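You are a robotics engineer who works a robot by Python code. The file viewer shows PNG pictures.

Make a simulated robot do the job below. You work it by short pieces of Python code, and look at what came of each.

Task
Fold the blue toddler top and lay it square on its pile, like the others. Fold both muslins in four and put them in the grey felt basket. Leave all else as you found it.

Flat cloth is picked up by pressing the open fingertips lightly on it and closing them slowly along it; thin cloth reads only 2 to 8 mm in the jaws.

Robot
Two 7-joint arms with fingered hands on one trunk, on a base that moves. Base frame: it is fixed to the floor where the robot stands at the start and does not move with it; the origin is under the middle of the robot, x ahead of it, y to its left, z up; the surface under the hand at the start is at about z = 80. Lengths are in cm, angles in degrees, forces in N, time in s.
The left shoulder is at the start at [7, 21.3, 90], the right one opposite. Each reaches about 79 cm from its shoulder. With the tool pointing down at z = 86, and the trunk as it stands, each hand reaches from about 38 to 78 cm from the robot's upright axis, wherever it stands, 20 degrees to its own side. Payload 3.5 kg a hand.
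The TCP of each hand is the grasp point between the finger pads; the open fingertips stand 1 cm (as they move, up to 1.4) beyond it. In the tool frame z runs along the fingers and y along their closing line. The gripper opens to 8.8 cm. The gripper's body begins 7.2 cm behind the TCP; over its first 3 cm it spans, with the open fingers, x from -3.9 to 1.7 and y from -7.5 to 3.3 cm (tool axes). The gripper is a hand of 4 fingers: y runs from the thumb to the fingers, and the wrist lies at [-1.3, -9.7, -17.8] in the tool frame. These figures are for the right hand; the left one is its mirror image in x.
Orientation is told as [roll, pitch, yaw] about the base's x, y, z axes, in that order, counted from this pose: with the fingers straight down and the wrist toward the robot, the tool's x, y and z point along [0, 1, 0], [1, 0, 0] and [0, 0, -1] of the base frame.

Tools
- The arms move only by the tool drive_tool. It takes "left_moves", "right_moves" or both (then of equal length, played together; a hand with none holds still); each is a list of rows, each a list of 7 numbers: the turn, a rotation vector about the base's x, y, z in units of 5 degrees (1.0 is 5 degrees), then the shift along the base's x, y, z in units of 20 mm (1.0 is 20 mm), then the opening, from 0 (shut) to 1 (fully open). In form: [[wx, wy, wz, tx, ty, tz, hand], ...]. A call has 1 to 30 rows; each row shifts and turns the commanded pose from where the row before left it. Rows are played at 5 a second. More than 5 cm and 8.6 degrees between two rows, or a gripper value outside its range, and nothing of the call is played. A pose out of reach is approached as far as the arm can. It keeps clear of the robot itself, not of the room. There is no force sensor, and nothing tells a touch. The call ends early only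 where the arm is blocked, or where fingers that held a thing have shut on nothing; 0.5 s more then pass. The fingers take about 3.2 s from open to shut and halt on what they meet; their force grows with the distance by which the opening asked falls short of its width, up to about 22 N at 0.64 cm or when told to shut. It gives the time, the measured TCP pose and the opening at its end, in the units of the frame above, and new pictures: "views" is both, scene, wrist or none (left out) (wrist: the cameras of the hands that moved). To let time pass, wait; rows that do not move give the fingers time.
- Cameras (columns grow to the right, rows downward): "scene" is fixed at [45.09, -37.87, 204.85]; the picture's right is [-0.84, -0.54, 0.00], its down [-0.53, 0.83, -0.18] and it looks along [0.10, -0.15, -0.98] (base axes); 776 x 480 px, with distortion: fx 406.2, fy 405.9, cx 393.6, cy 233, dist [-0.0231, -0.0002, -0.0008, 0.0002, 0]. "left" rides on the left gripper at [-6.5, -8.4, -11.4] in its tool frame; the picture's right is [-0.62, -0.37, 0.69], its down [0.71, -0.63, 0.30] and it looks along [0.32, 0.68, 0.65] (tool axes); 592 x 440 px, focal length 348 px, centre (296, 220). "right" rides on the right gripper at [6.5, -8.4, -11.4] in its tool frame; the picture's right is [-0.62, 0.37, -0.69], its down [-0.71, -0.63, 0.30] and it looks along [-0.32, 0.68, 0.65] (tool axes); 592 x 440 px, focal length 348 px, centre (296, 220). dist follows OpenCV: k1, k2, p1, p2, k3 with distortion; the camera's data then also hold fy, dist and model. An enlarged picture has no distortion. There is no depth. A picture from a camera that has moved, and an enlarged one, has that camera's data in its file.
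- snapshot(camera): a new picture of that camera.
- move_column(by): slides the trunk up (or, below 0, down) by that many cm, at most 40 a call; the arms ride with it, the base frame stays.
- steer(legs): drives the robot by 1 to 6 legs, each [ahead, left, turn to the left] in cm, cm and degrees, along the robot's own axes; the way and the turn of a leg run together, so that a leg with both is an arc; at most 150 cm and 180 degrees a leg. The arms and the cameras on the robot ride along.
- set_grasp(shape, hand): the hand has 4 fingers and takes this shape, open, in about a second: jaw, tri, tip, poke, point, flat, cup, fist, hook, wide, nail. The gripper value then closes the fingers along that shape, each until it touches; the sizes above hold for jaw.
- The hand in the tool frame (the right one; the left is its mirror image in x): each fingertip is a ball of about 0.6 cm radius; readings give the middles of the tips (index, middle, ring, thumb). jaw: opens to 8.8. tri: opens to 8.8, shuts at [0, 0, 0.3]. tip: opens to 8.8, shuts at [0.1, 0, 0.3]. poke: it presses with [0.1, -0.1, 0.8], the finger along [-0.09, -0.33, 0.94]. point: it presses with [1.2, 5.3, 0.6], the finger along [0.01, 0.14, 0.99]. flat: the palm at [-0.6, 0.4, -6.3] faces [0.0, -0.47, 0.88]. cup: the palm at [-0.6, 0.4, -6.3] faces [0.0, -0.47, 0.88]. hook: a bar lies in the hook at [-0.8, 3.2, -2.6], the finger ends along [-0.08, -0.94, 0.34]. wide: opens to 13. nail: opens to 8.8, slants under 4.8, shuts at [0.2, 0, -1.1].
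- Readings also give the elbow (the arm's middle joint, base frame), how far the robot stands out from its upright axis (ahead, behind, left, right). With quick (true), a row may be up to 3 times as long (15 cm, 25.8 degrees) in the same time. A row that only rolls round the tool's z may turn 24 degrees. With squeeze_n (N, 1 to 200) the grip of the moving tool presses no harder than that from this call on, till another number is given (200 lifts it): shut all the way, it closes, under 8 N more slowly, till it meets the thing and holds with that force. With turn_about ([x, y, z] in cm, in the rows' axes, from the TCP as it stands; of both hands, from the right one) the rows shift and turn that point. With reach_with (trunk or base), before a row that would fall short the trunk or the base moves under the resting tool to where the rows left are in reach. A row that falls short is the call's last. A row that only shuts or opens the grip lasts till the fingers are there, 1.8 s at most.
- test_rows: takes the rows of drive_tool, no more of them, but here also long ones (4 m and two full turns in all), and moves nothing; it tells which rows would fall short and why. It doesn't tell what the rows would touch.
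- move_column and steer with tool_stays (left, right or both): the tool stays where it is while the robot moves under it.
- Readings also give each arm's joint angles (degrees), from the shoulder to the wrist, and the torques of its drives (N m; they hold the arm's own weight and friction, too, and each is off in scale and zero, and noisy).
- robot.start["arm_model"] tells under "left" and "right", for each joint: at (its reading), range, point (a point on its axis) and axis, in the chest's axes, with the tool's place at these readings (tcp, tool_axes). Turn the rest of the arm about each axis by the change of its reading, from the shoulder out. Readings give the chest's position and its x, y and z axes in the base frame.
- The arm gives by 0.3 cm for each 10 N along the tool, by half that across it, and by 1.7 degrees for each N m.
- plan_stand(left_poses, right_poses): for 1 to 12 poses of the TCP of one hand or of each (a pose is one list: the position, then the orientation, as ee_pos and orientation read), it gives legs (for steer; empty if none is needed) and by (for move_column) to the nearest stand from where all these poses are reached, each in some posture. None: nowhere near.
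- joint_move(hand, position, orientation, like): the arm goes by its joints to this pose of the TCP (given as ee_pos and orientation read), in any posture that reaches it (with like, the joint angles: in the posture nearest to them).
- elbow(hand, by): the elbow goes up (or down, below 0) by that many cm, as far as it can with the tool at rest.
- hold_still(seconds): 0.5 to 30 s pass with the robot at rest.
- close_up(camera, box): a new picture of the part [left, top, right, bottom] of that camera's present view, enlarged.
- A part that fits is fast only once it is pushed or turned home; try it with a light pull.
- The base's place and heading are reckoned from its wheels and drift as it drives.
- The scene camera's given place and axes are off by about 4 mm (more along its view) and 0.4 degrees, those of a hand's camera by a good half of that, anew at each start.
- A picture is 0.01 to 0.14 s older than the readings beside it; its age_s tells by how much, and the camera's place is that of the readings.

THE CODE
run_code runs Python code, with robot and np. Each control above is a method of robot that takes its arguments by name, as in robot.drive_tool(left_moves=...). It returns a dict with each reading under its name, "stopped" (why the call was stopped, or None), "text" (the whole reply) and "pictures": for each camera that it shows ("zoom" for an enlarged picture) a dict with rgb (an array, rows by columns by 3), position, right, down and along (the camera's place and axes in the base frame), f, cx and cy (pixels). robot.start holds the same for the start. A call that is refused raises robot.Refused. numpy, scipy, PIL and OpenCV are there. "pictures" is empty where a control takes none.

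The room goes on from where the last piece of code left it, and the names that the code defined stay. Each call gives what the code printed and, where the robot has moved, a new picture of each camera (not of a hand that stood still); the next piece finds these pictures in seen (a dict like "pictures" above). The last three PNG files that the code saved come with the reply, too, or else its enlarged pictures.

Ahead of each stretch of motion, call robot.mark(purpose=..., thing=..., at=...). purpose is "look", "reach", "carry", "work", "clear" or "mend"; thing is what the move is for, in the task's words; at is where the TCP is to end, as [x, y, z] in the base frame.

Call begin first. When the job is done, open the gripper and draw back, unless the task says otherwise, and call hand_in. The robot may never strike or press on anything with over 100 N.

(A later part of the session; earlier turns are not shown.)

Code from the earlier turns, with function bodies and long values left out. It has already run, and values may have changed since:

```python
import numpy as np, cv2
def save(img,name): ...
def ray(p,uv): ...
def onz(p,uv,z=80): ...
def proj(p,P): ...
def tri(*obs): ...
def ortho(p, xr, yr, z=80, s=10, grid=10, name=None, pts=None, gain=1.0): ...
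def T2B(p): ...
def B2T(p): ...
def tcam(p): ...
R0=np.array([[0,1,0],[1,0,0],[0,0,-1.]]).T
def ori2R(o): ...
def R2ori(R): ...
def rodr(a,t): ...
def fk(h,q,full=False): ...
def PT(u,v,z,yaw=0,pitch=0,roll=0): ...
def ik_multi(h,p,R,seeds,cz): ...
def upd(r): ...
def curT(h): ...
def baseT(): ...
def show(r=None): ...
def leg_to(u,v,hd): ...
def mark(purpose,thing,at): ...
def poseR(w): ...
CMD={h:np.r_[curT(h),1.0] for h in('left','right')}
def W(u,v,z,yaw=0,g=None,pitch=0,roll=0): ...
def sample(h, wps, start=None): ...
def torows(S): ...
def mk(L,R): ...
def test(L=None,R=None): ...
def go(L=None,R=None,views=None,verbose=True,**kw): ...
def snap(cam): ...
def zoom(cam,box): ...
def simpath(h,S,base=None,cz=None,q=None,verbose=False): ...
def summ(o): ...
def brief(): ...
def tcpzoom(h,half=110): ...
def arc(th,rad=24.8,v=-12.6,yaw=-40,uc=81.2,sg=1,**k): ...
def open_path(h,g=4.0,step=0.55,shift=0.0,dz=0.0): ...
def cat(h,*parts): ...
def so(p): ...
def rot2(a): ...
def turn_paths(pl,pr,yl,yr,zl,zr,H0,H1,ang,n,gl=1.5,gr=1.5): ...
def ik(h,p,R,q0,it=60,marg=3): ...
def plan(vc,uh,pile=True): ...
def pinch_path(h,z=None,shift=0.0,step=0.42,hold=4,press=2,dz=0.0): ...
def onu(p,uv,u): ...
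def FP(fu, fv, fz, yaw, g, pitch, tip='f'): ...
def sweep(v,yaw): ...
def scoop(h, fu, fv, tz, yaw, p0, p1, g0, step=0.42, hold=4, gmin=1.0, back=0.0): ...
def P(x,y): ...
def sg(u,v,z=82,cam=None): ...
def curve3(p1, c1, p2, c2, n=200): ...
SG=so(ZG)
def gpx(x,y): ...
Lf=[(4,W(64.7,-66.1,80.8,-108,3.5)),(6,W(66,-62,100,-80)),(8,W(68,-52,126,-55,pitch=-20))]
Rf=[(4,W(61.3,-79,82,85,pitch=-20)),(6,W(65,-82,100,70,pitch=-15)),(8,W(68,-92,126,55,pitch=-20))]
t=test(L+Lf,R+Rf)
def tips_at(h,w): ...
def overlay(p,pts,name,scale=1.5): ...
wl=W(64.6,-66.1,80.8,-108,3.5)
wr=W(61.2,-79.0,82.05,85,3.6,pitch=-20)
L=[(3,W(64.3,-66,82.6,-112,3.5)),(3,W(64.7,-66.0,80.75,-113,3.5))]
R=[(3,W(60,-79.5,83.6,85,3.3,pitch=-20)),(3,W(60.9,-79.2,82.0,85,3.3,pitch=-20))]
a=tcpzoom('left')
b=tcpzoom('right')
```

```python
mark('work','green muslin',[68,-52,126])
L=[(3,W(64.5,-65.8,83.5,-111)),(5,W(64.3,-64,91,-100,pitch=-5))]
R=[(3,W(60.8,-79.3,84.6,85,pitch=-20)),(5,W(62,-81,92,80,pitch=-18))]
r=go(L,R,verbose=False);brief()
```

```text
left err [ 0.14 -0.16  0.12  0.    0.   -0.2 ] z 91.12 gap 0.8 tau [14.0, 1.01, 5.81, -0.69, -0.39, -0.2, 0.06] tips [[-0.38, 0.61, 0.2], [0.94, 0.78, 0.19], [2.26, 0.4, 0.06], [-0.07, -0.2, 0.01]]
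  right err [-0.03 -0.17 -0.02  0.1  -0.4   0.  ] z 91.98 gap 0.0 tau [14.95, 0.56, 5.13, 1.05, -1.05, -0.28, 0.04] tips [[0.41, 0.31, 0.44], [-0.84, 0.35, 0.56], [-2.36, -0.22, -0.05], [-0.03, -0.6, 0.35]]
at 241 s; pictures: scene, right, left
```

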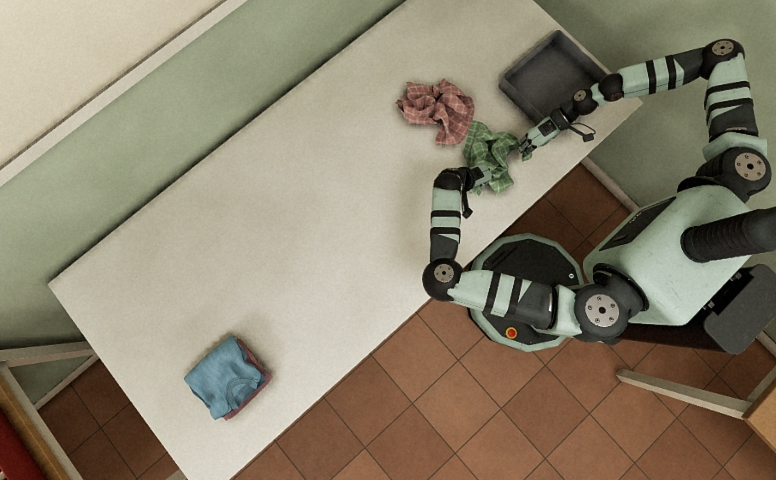

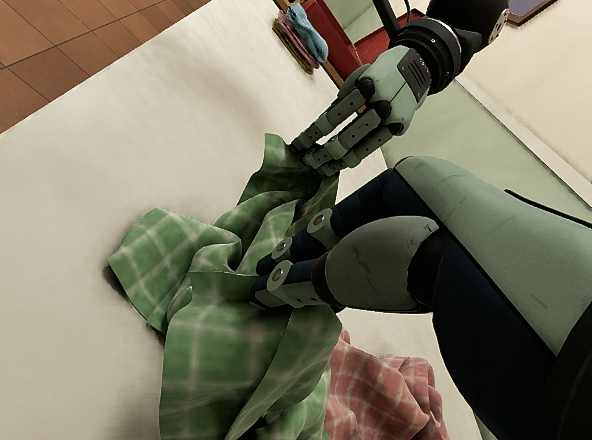

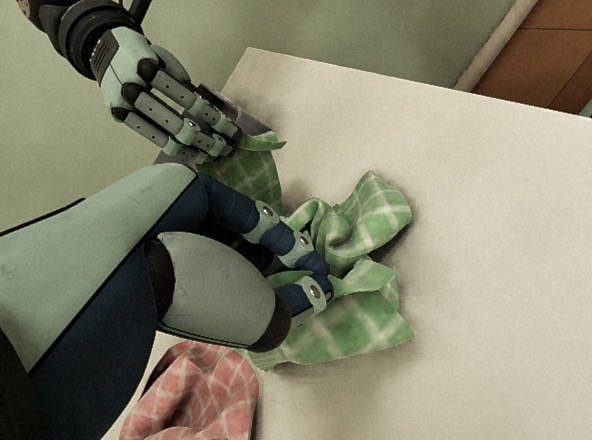

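```python
L=[(6,W(66,-61,106,-80,pitch=-12)),(8,W(68,-57,126,-60,pitch=-22))]
R=[(6,W(65,-84,106,72,pitch=-18)),(8,W(68,-87,126,60,pitch=-22))]
t=test(L,R)
if 'short' not in t['text']:
    r=go(L,R)
    s=zoom('scene',[440,40,680,260])
```

```text
left_moves 14 max step cm 3.4 deg 4.7
right_moves 14 max step cm 3.4 deg 2.1
every row is in reach
left fingertips at the last pose, as now bent (base frame): [[49.9, -74.0, 126.1], [51.3, -73.9, 126.2], [52.5, -73.1, 126.1], [50.0, -73.2, 126.0]]
right fingertips at the last pose, as now bent (base frame): [[42.1, -101.7, 125.7], [43.1, -102.5, 125.6], [43.5, -104.1, 125.9], [41.7, -102.6, 125.4]]
t 243.9 base [ 19.8 -72.3  -0.1] chest z 124.77
  left [ 68.06 -57.11 126.1  -59.8  -21.9   -0.1 ] gap 0.8 q [105.4, 62.2, 111.8, 108.2, 59.1, -23.3, -83.3] tau [10.04, -0.26, 5.18, -2.61, -1.08, 0.44, 0.09] elb [ 42. -26. 130.]
     tips [[-0.38, 0.61, 0.2], [0.94, 0.78, 0.19], [2.26, 0.4, 0.06], [-0.07, -0.2, 0.01]]
  right [ 68.02 -87.16 126.05  60.   -21.9    0.1 ] gap 0.0 q [124.5, 63.6, 85.3, 109.7, 45.2, -26.9, -78.7] tau [12.03, -2.9, 5.33, -2.09, -1.25, 0.25, -0.01] elb [  40. -119.  134.]
     tips [[0.41, 0.31, 0.44], [-0.84, 0.35, 0.56], [-2.36, -0.22, -0.05], [-0.03, -0.6, 0.35]]
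  err left [ 0.06 -0.11  0.1   0.2   0.1  -0.1 ]
  err right [ 0.02 -0.16  0.05  0.    0.1   0.1 ]
at 245 s; pictures: scene, right, left, 327_zoom.png
```

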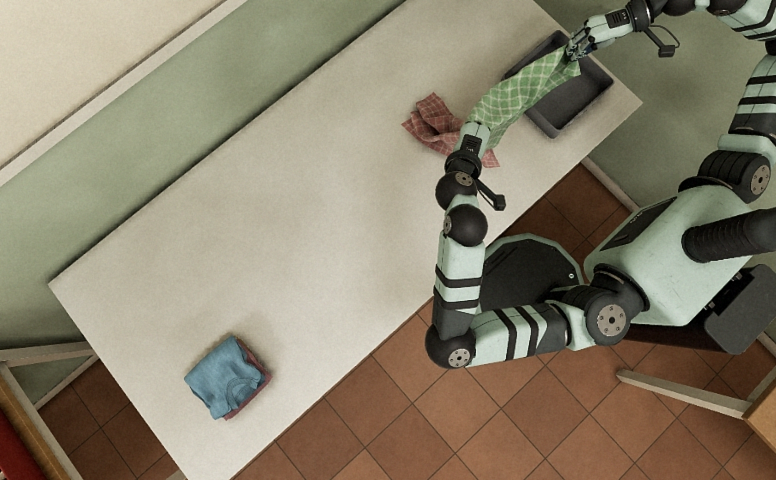

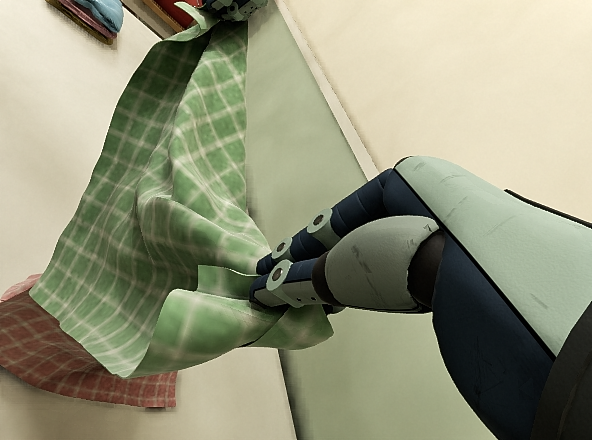

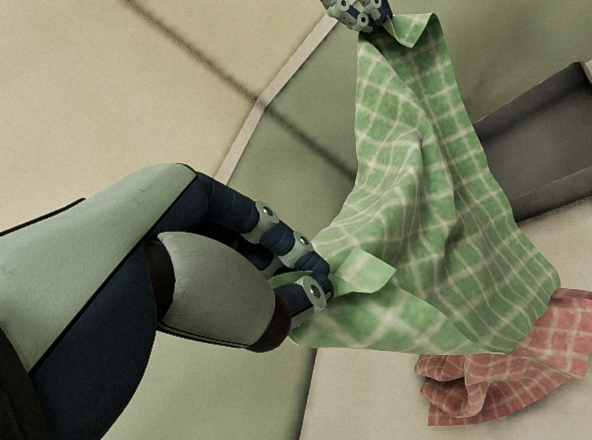

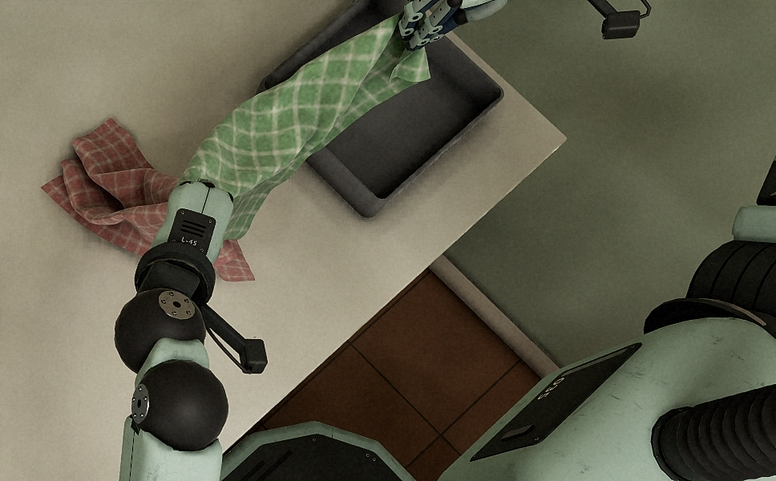

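```python
PR=snap('right');PL=snap('left')
a=zoom('right',[0,0,340,420]);b=zoom('left',[280,0,592,400])
save(cv2.resize(a['rgb'],None,fx=2,fy=2,interpolation=cv2.INTER_CUBIC),'a.png');save(cv2.resize(b['rgb'],None,fx=2,fy=2,interpolation=cv2.INTER_CUBIC),'b.png')
for q in((30,292),(125,378),(108,368)):
    for w in((560,283),(510,352)):
        print(q,w,tri((PR,q),(PL,w)))
```

```text
(30, 292) (560, 283) (array([ 68.85, -72.64,  96.75]), [0.02, 0.02])
(30, 292) (510, 352) (array([ 73.82, -68.4 ,  91.53]), [3.1, 3.1])
(125, 378) (560, 283) (array([ 75.94, -78.25,  92.34]), [5.51, 5.51])
(125, 378) (510, 352) (array([ 86.01, -74.38,  80.64]), [3.05, 3.05])
(108, 368) (560, 283) (array([ 74.99, -77.49,  92.26]), [4.48, 4.48])
(108, 368) (510, 352) (array([ 84.2 , -73.44,  81.47]), [1.77, 1.77])
at 245 s; pictures: a.png, b.png
```

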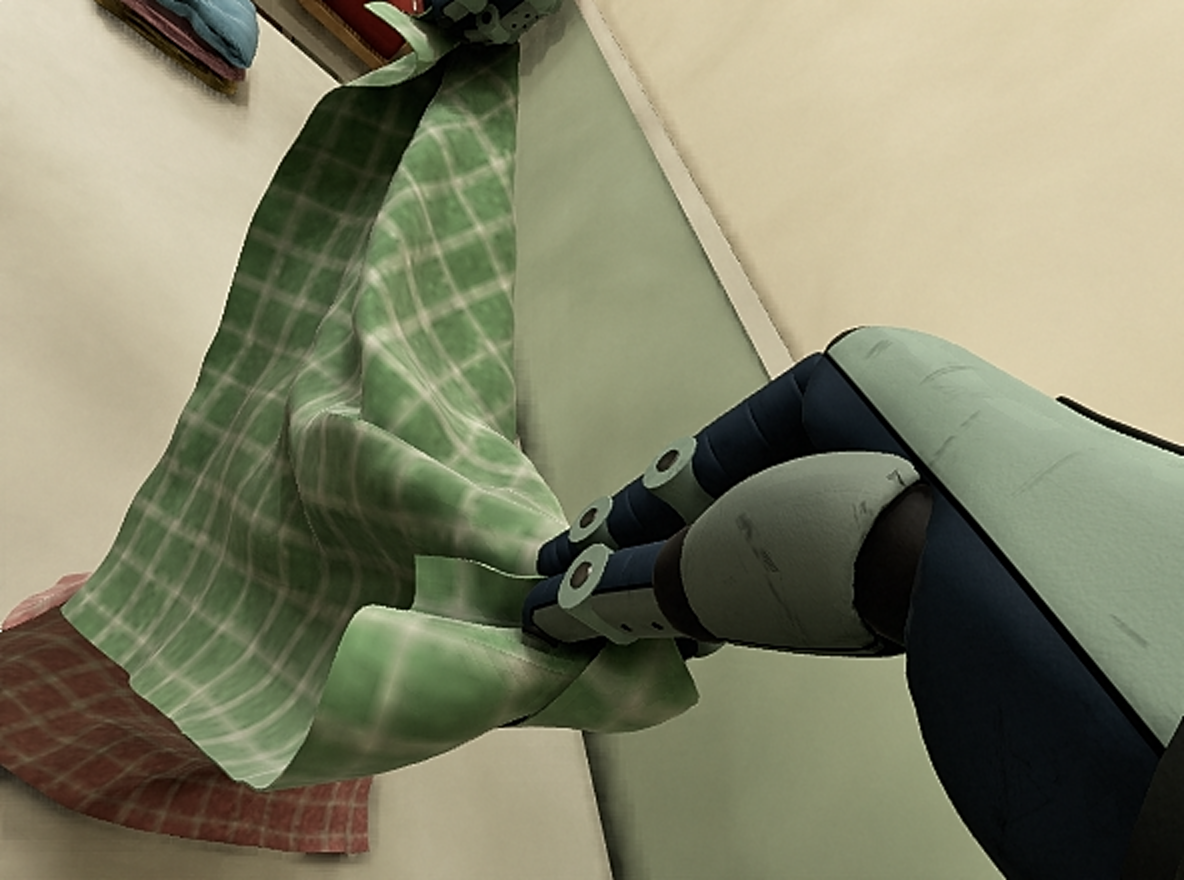

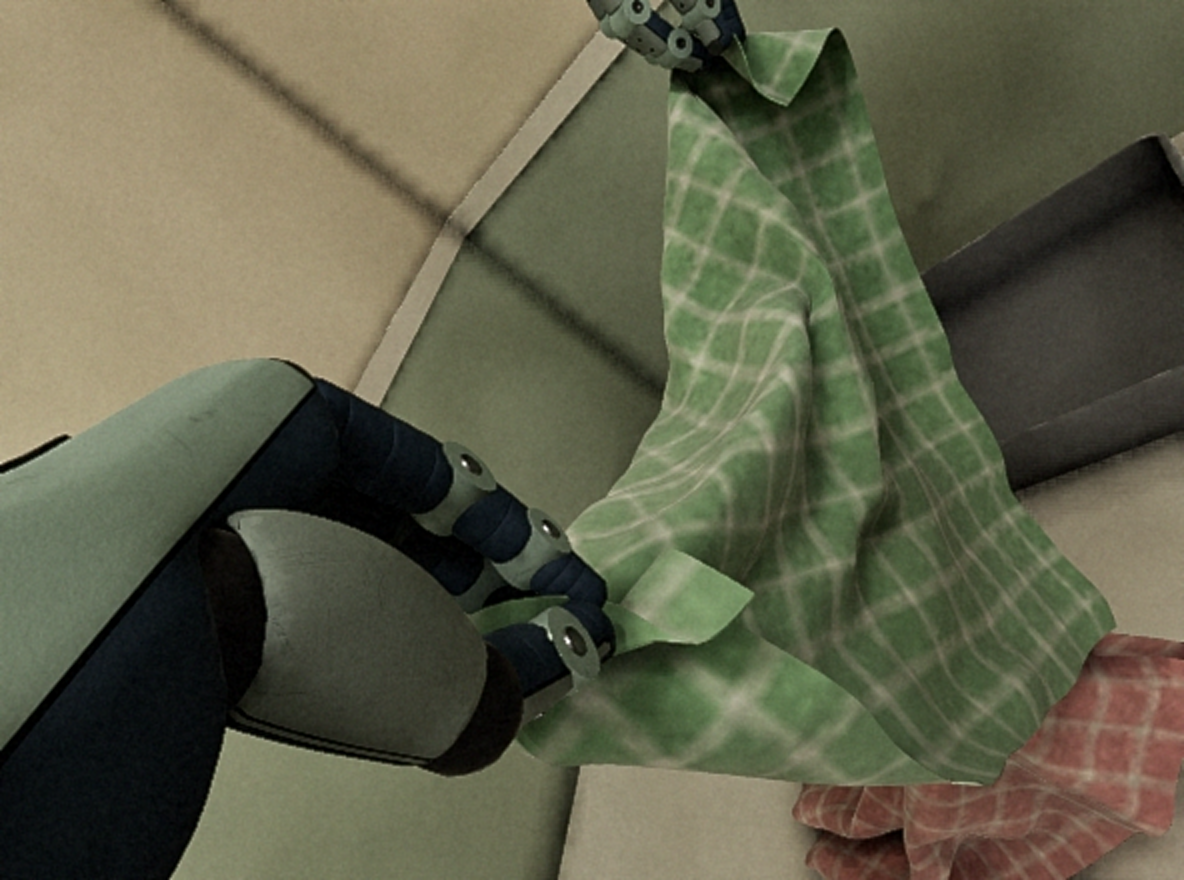

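```python
brief()
ps=snap('scene'); pl=snap('left'); pr=snap('right')
save(ps['rgb'],'s.png'); save(pl['rgb'],'l.png'); save(pr['rgb'],'r.png')
```

```text
left err [ 0.06 -0.11  0.1   0.2   0.1  -0.1 ] z 126.1 gap 0.8 tau [10.04, -0.26, 5.18, -2.61, -1.08, 0.44, 0.09] tips [[-0.38, 0.61, 0.2], [0.94, 0.78, 0.19], [2.26, 0.4, 0.06], [-0.07, -0.2, 0.01]]
  right err [ 0.02 -0.16  0.05  0.    0.1   0.1 ] z 126.05 gap 0.0 tau [12.03, -2.9, 5.33, -2.09, -1.25, 0.25, -0.01] tips [[0.41, 0.31, 0.44], [-0.84, 0.35, 0.56], [-2.36, -0.22, -0.05], [-0.03, -0.6, 0.35]]
at 245 s; pictures: s.png, l.png, r.png
```

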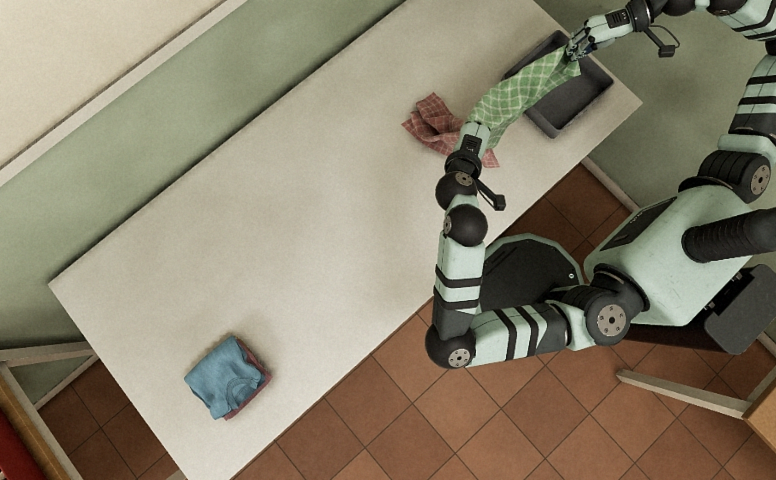

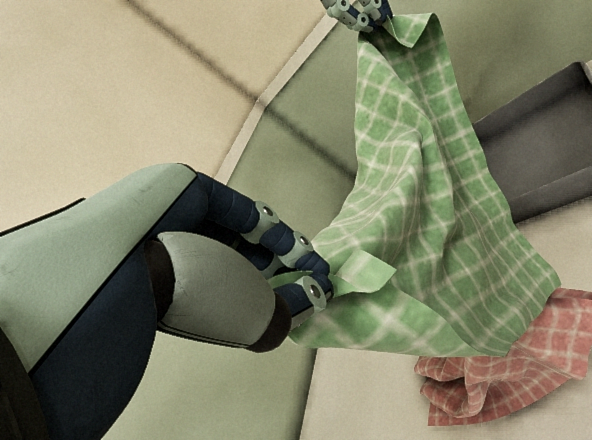

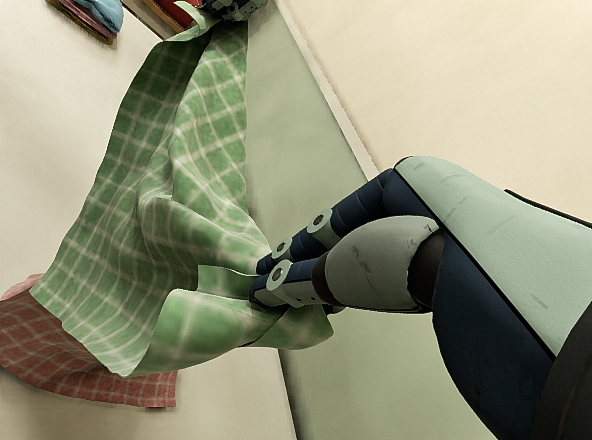

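```python
mark('carry','green muslin',[68,-30,126])
lg=leg_to(19.8,-30,0); print(lg)
r=upd(robot.steer(legs=[lg])); print(r['stopped'],baseT())
for h in CMD: CMD[h][:6]=curT(h)
print(CMD)
L0=CMD['left'];R0_=CMD['right']
L=[(6,W(L0[0]+3,L0[1]+5.5,L0[2]-6,-60,pitch=-22))];R=[(6,W(R0_[0]+3,R0_[1]-5.5,R0_[2]-6,60,pitch=-22))]
t=test(L,R); print(t['text'][:300])
if 'short' not in t['text']:
    mark('work','green muslin',L[0][1][:3]); go(L,R)
ps=snap('scene'); pl=snap('left'); pr=snap('right')
```

```text
[-0.0, 42.3, 0.1]
None [ 19.55080802 -29.86245646   0.3       ]
{'left': array([ 67.99434158, -14.87285153, 126.11      , -59.6       , -21.9       ,   0.        ,   0.        ]), 'right': array([ 68.12355315, -44.93553612, 125.96      ,  60.2       , -22.        ,   0.1       ,   0.        ])}
left_moves 6 max step cm 2.1 deg 0.1
right_moves 6 max step cm 2.1 deg 0.1
every row is in reach
left fingertips at the last pose, as now bent (base frame): [[65.6, -28.7, 120.1], [67.1, -28.5, 120.2], [68.2, -27.8, 120.1], [65.7, -27.8, 120.0]]
right fingertips at the last pose, as now bent (base frame): [[55.0, -66.9, 119.7], [56.0, -67.7, 119.6], [56.4, -69.3, 119.9], [54.6, -67.8, 119.4]]
every row is in reach
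left fingertips at the last pose, as now bent (base frame): [[65.6, -28.7, 120.1], [67.1, -28.5, 120.2], [68.2, -27.8, 120.1], [65.7, -27.8, 120.0]]
right fingertips at the last pose, as now bent (base frame): [[55.0, -66.9, 119.7], [56.0, -67.7, 119.6], [56.4, -69.3, 119.9], [
t 250.2 base [ 19.6 -29.9   0.3] chest z 124.76
  left [ 71.01  -9.19 120.08 -60.3  -22.     0.  ] gap 0.8 q [99.1, 67.3, 105.7, 101.2, 53.9, -27.7, -97.7] tau [10.51, 1.46, 5.67, -2.65, -0.7, 0.75, 0.11] elb [ 40.  18. 128.]
     tips [[-0.38, 0.61, 0.2], [0.94, 0.78, 0.19], [2.26, 0.69, 0.26], [-0.07, -0.2, 0.01]]
  right [ 71.09 -50.15 119.98  60.2  -22.1    0.1 ] gap 0.0 q [118.6, 68.1, 78.7, 103.4, 40.8, -30.3, -91.9] tau [13.66, -2.2, 5.45, -2.7, -0.64, 0.44, -0.05] elb [ 39. -77. 131.]
     tips [[0.41, 0.31, 0.44], [-0.84, 0.35, 0.56], [-2.35, 0.15, 0.18], [-0.03, -0.6, 0.35]]
  err left [ 0.01  0.18 -0.03 -0.3   0.    0.  ]
  err right [-0.03  0.29  0.02  0.2  -0.1   0.1 ]
at 252 s; pictures: scene, right, left
```

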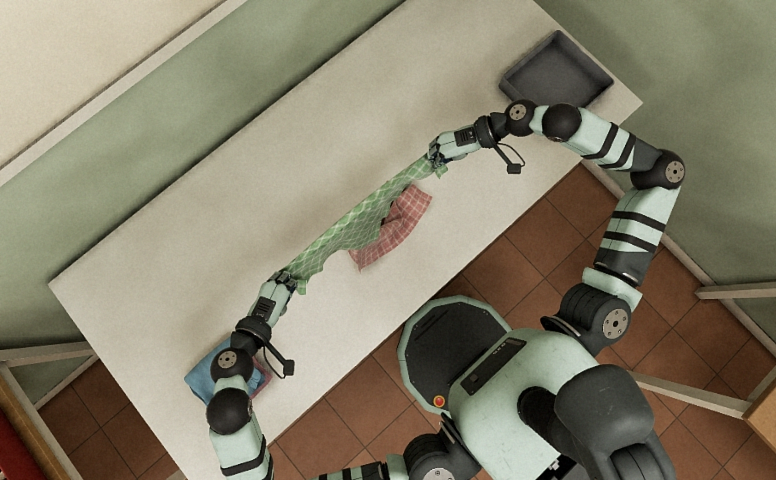

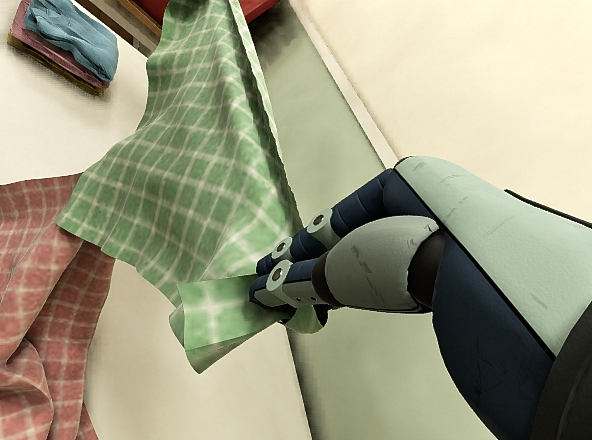

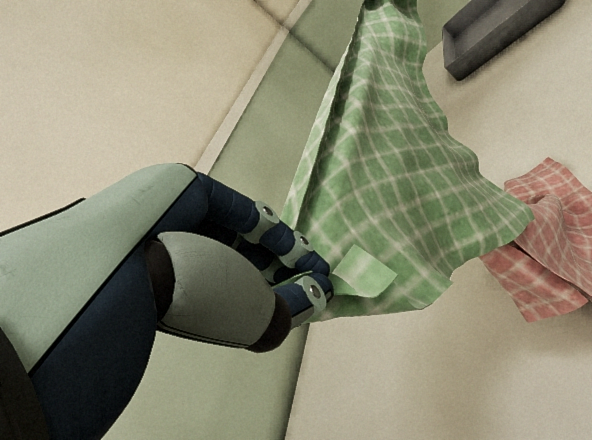

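```python
z1=zoom('scene',[270,130,470,310]); save(z1['rgb'],'z1.png')
z2=zoom('left',[400,120,592,340]); save(z2['rgb'],'z2.png')
z3=zoom('right',[0,130,220,380]); save(z3['rgb'],'z3.png')
print(pl['position'],pr['position'])
```

```text
[ 59.44111752  -2.05064587 127.42      ] [ 59.53743719 -57.39342971 127.35      ]
at 252 s; pictures: z1.png, z2.png, z3.png
```

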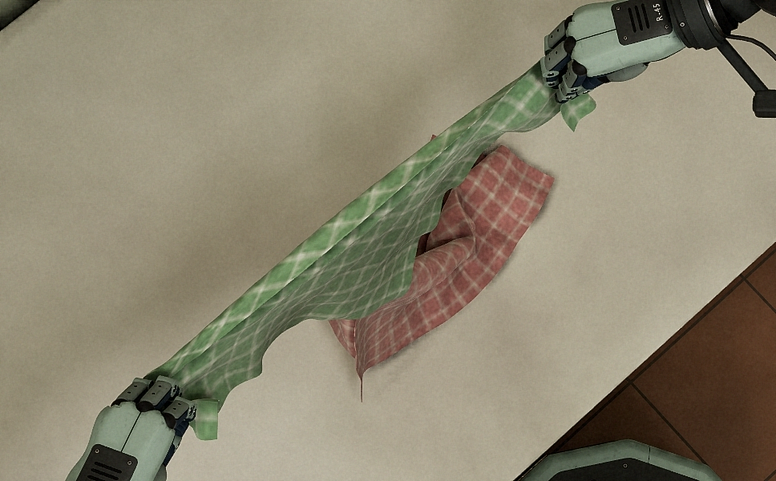

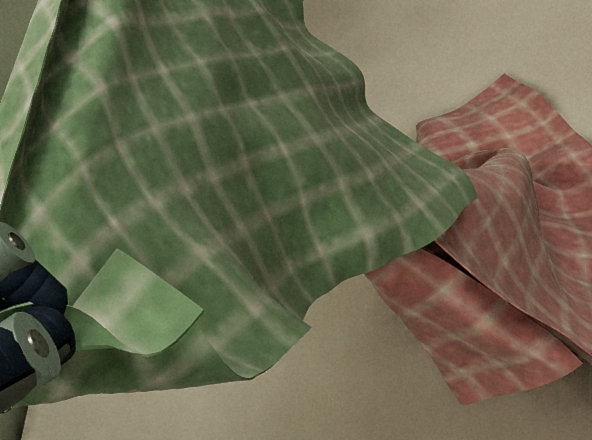

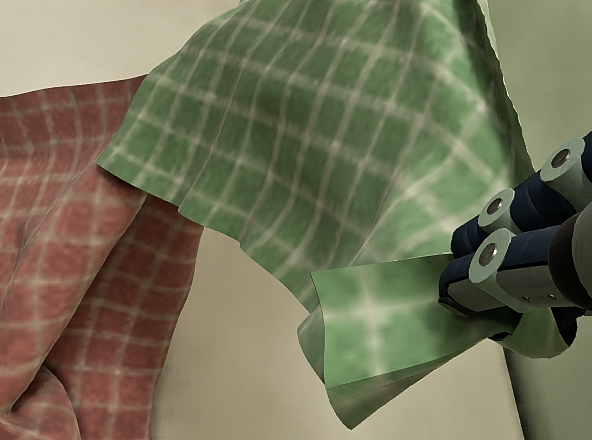

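```python
s1=so(z1)
print('red c1',tri((s1,(553,178)),(z2,(505,73))))
print('red spike',tri((s1,(362,400)),(z2,(582,362))))
print('red c3',tri((s1,(330,320)),(z2,(460,403))))
print('C',tri((z2,(476,195)),(z3,(97,163))), tri((s1,(410,290)),(z3,(97,163))))
z4=zoom('left',[440,120,592,340]); save(z4['rgb'],'z4.png')
z5=zoom('right',[0,150,180,440]); save(z5['rgb'],'z5.png')
z6=zoom('scene',[335,170,445,280]); save(z6['rgb'],'z6.png')
```

```text
red c1 (array([ 72.23, -53.9 ,  80.56]), [0.02, 0.02])
red spike (array([ 67.06, -19.57,  96.24]), [1.33, 1.33])
red c3 (array([ 75.98, -22.69,  88.47]), [0.55, 0.55])
C (array([ 70.99, -30.01,  95.31]), [0.0, 0.0]) (array([ 70.8 , -30.89,  96.33]), [0.16, 0.16])
at 252 s; pictures: z4.png, z5.png, z6.png
```

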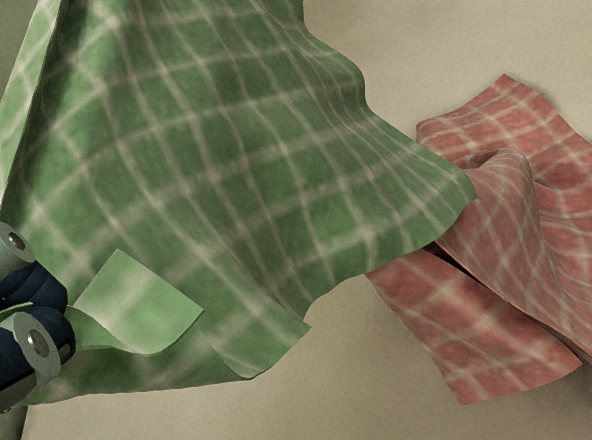

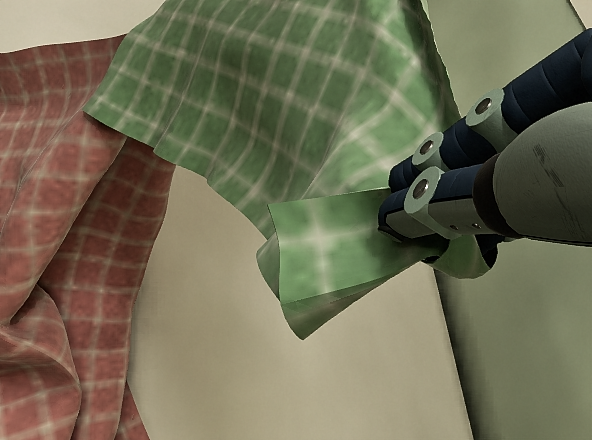

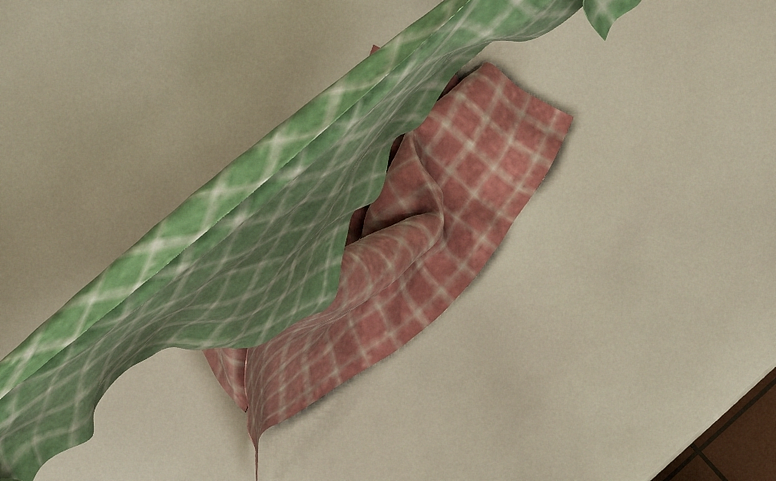

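```python
ortho(so(z6),(60,95),(-62,-27),z=80.4,s=16,grid=5,name='o1.png')
ortho(z4,(60,95),(-62,-27),z=80.4,s=16,grid=5,name='o2.png')
ortho(pr,(60,95),(-62,-27),z=80.4,s=16,grid=5,name='o3.png')
```

```text
at 252 s; pictures: o1.png, o2.png, o3.png
```

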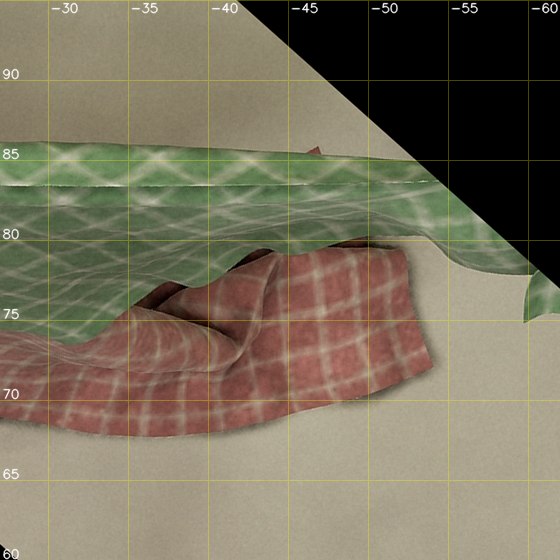

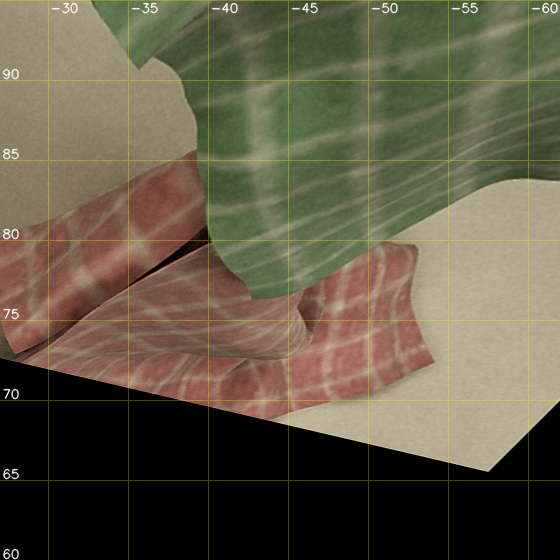

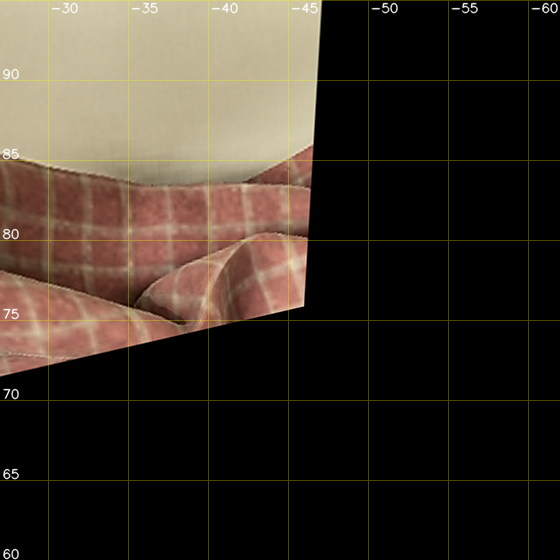

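```python
L=[(9,W(71,-16,132,-55,pitch=-25))]
R=[(3,W(70,-47,117,58,g=1.6,pitch=-20)),(3,W(68,-49,112,54,g=3.4,pitch=-15)),(6,W(68,-56,97,45,g=5.0,pitch=0))]
t=test(L,R); print('short' in t['text'])
if 'short' not in t['text']:
    mark('mend','red muslin, caught on the green one',R[-1][1][:3]); go(L,R)
ps=snap('scene'); pl=snap('left'); pr=snap('right')
```

```text
left_moves 12 max step cm 2.3 deg 1.0
right_moves 12 max step cm 3.7 deg 3.9
every row is in reach
left fingertips at the last pose, as now bent (base frame): [[63.9, -35.1, 132.0], [65.3, -34.8, 132.1], [66.5, -34.3, 132.2], [64.0, -34.2, 131.9]]
right fingertips at the last pose, as now bent (base frame): [[50.5, -71.5, 96.6], [51.2, -72.6, 96.4], [51.7, -73.9, 96.8], [49.9, -72.3, 96.6]]
False
t 254.9 base [ 19.6 -29.9   0.3] chest z 124.86
  left [ 71.   -15.81 131.99 -55.3  -25.1    0.2 ] gap 0.78 q [112.1, 55.1, 111.2, 98.5, 61.4, -21.6, -81.0] tau [11.28, -1.16, 5.27, -3.03, -1.12, 0.37, 0.08] elb [ 44.  14. 133.]
     tips [[-0.38, 0.61, 0.2], [0.94, 0.78, 0.19], [2.25, 0.28, -0.11], [-0.07, -0.2, 0.01]]
  right [ 67.99 -55.77  96.99  45.    -0.1   -0.  ] gap 4.53 q [101.4, 69.0, 65.4, 109.2, 38.4, -2.7, -95.0] tau [12.89, -1.28, 5.55, 0.18, -0.92, 0.01, -0.01] elb [ 40. -78. 126.]
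     tips [[0.49, 3.0, 0.44], [-0.82, 3.01, 0.25], [-2.4, 3.0, -0.01], [-0.1, -3.05, 0.35]]
  err left [-0.    0.19 -0.01 -0.3  -0.1   0.2 ]
  err right [-0.01  0.23 -0.01 -0.   -0.1  -0.  ]
at 256 s; pictures: scene, right, left
```

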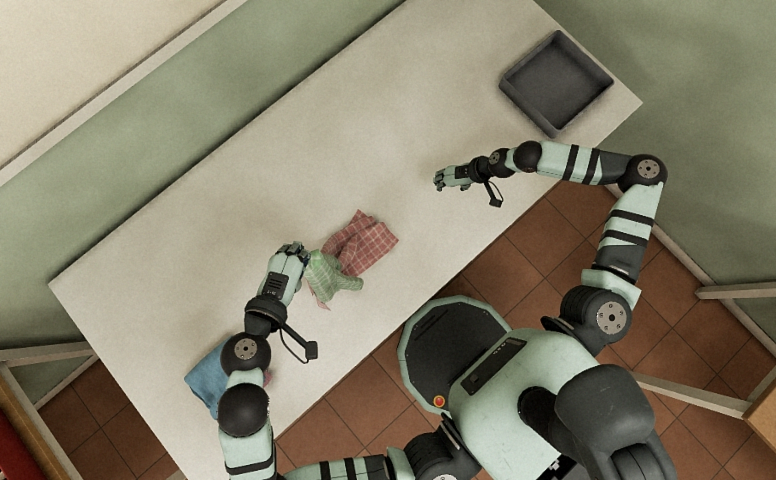

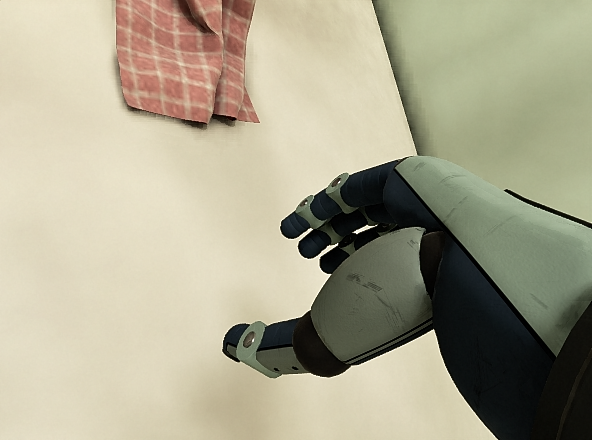

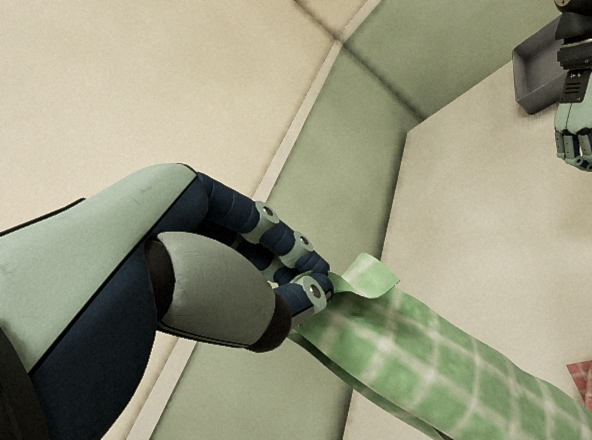

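```python
z1=zoom('scene',[280,195,420,320]); save(z1['rgb'],'z1.png')
ortho(so(z1),(60,95),(-50,-15),z=80.4,s=16,grid=5,name='o1.png')
ortho(pr,(60,95),(-50,-15),z=80.4,s=16,grid=5,name='o3.png')
```

```text
at 257 s; pictures: z1.png, o1.png, o3.png
```

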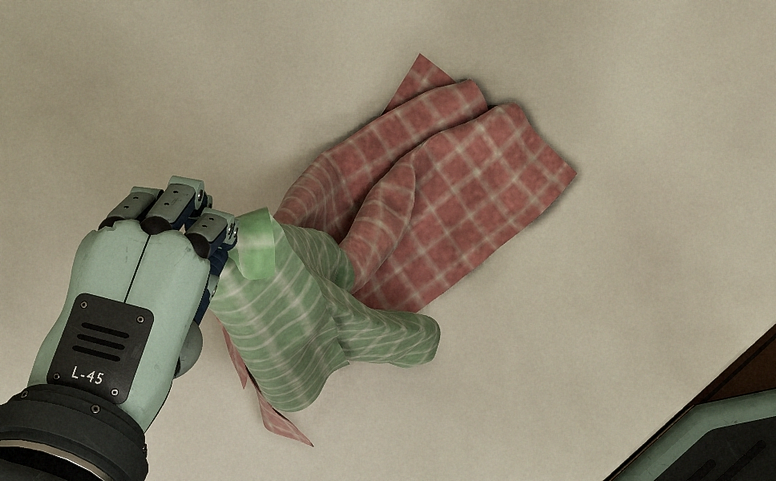

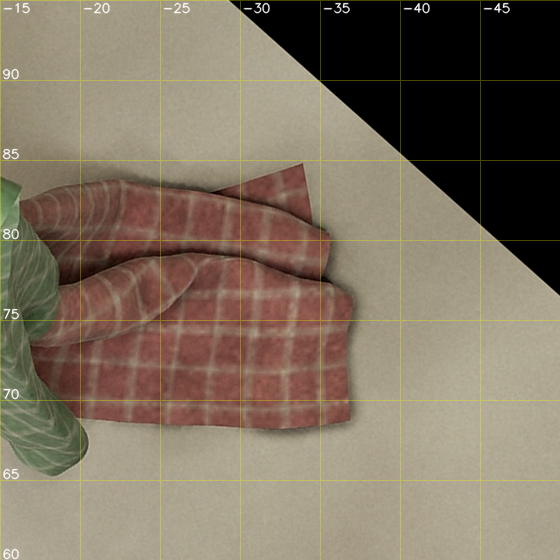

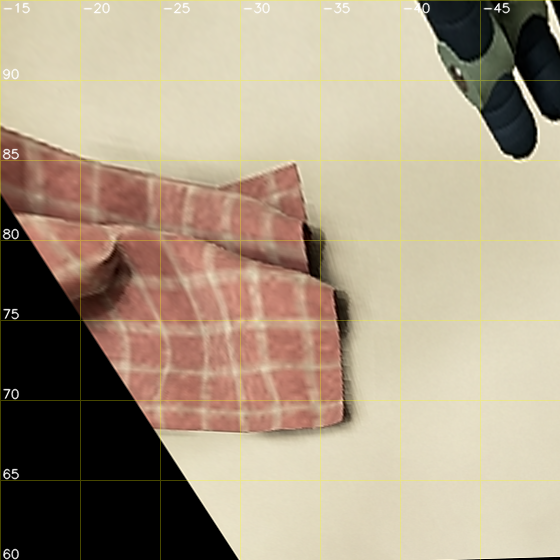

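```python
S=cat('right',[(6,W(71.6,-36,86,45,g=4.4)),(3,W(72,-33,82,45,g=4.4)),(2,W(72,-33,80.8,45,g=4.4))],lambda:pinch_path('right',hold=4),[(4,W(71.5,-36,85,45))])
t=test(None,S[:31]); print('short' in t['text'])
if 'short' not in t['text']:
    mark('mend','red muslin, caught on the green one',[72,-33,80.8]); go(None,S,squeeze_n=14)
ps=snap('scene'); pr=snap('right')
```

```text
right_moves 29 max step cm 5.3 deg 0.0
every row is in reach
right fingertips at the last pose, as now bent (base frame): [[61.6, -51.8, 84.7], [62.3, -53.0, 84.7], [63.0, -54.2, 85.0], [56.5, -55.3, 84.7]]
False
Traceback (most recent call last):
  File "code101", line 4, in <module>
    mark('mend','red muslin, caught on the green one',[72,-33,80.8]); go(None,S,squeeze_n=14)
                                                                      ~~^^^^^^^^^^^^^^^^^^^^^
  File "code10", line 46, in go
    assert np.linalg.norm(a[:,3:6],axis=1).max()*2<=5 and np.linalg.norm(a[:,:3],axis=1).max()*5<=8.6,(h,np.linalg.norm(a[:,3:6],axis=1).max()*2,np.linalg.norm(a[:,:3],axis=1).max()*5)
           ^^^^^^^^^^^^^^^^^^^^^^^^^^^^^^^^^^^^^^^^^^^^^^^^^^^^^^^^^^^^^^^^^^^^^^^^^^^^^^^^^^^^^^^^^^
AssertionError: ('right', np.float64(5.284458771647378), np.float64(0.0))
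at 257 s; pictures: scene
```

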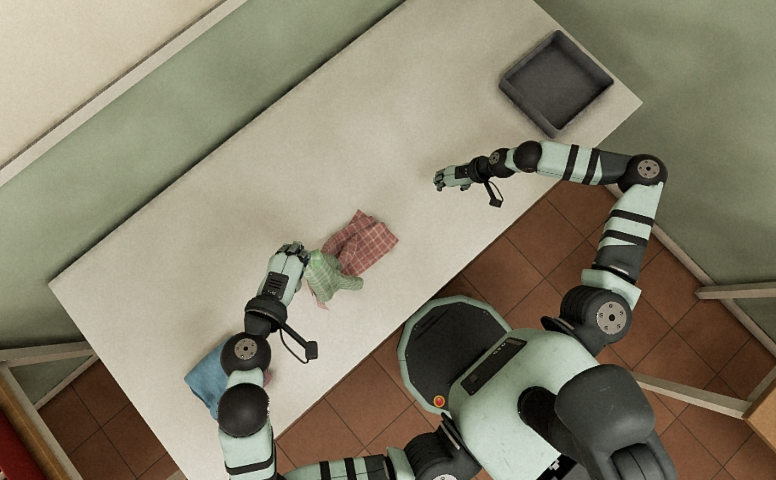

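```python
S=cat('right',[(7,W(71.6,-36,86,45,g=4.4)),(3,W(72,-33,82,45,g=4.4)),(2,W(72,-33,80.8,45,g=4.4))],lambda:pinch_path('right',hold=4),[(4,W(71.5,-36,85,45))])
print(len(S))
mark('mend','red muslin, caught on the green one',[72,-33,80.8]); go(None,S,squeeze_n=14)
ps=snap('scene'); pr=snap('right')
```

```text
31
t 264.4 base [ 19.6 -29.9   0.3] chest z 124.87
  left [ 71.02 -15.7  131.97 -55.3  -25.1    0.1 ] gap 0.78 q [112.2, 55.2, 111.1, 98.6, 61.4, -21.6, -80.9] tau [11.55, -1.41, 5.31, -2.6, -1.12, 0.35, 0.13] elb [ 44.  14. 133.]
     tips [[-0.38, 0.61, 0.2], [0.94, 0.78, 0.19], [2.25, 0.28, -0.11], [-0.07, -0.2, 0.01]]
  right [ 71.44 -35.81  85.04  45.     0.1    0.  ] gap 0.72 q [81.7, 30.8, 64.8, 92.0, 23.7, 16.0, -82.3] tau [18.01, 0.84, 4.98, 0.36, -0.9, 0.03, -0.02] elb [ 53. -64. 120.]
     tips [[0.55, 0.79, 0.27], [-0.87, 0.87, 0.25], [-2.3, 0.55, 0.14], [0.15, -0.26, -0.03]]
  err right [-0.06  0.19  0.04 -0.    0.1   0.  ]
at 265 s; pictures: scene, right
```

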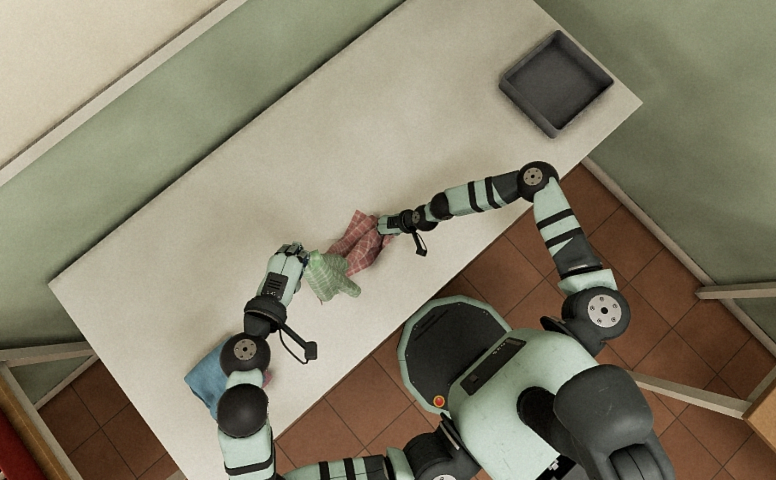

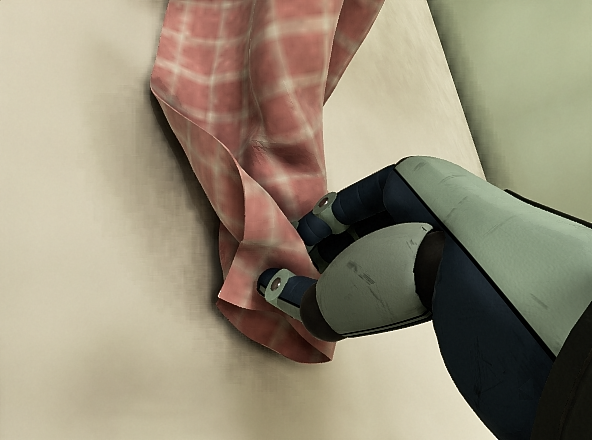

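```python
R=[(12,W(68,-68,88,70,pitch=-25))]
t=test(None,R); print('short' in t['text'])
if 'short' not in t['text']:
    mark('mend','red muslin, caught on the green one',R[-1][1][:3]); go(None,R)
ps=snap('scene'); pl=snap('left'); pr=snap('right')
z1=zoom('scene',[280,140,500,320]); save(z1['rgb'],'z1.png')
```

```text
right_moves 12 max step cm 4.0 deg 4.4
every row is in reach
right fingertips at the last pose, as now bent (base frame): [[47.4, -82.6, 88.2], [48.5, -83.4, 88.2], [49.4, -84.5, 88.2], [47.0, -83.8, 87.9]]
False
t 267.8 base [ 19.5 -29.9   0.3] chest z 124.86
  left [ 71.   -15.94 131.91 -54.9  -25.    -0.  ] gap 0.78 q [112.2, 55.1, 111.1, 98.7, 61.4, -21.2, -80.4] tau [12.18, -0.64, 6.07, -3.89, -1.22, 0.73, 0.05] elb [ 44.  14. 133.]
     tips [[-0.38, 0.61, 0.2], [0.97, 0.87, 0.29], [2.25, 0.28, -0.11], [-0.07, -0.2, 0.01]]
  right [ 67.96 -67.98  88.08  69.7  -25.1    0.1 ] gap 0.72 q [70.4, 63.2, 62.1, 56.3, -8.8, -66.1, -117.0] tau [11.63, 4.44, 3.16, -2.67, -0.52, 0.05, -0.01] elb [ 41. -76. 118.]
     tips [[0.55, 0.79, 0.27], [-0.87, 0.87, 0.25], [-2.3, 0.55, 0.14], [0.15, -0.26, -0.03]]
  err right [-0.04  0.02  0.08 -0.3  -0.1   0.1 ]
at 270 s; pictures: scene, right, z1.png
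```

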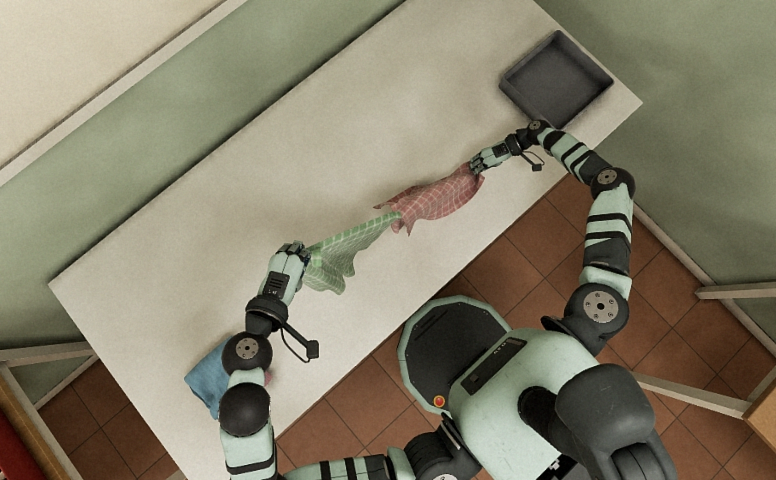

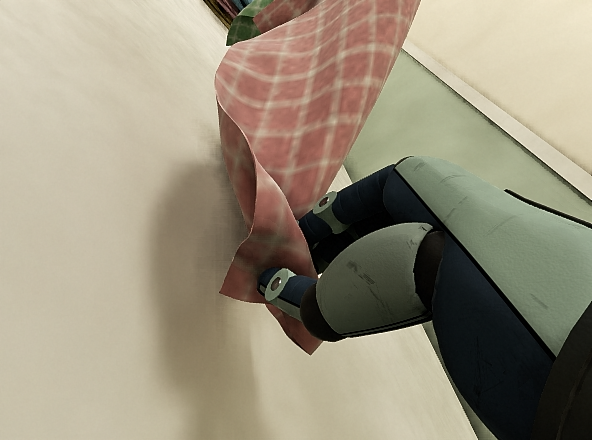

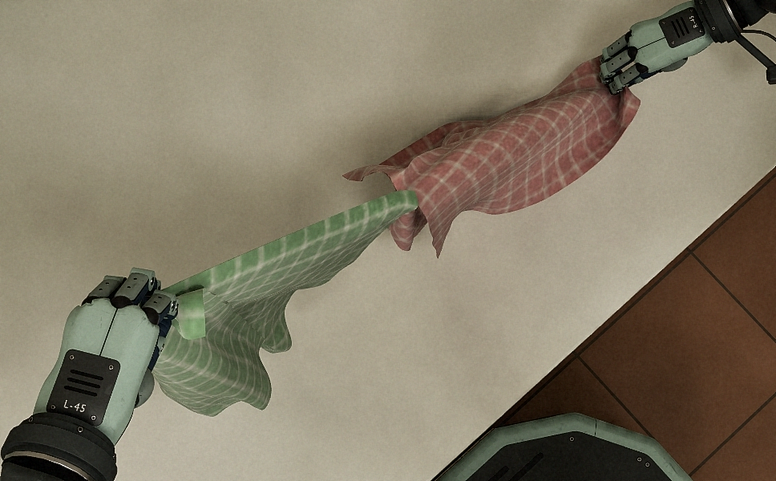

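```python
z1=zoom('scene',[360,190,430,240]); save(z1['rgb'],'z1.png')
save(pl['rgb'],'l.png')
z2=zoom('left',[420,120,592,300]); save(z2['rgb'],'z2.png')
```

```text
at 273 s; pictures: z1.png, l.png, z2.png
```

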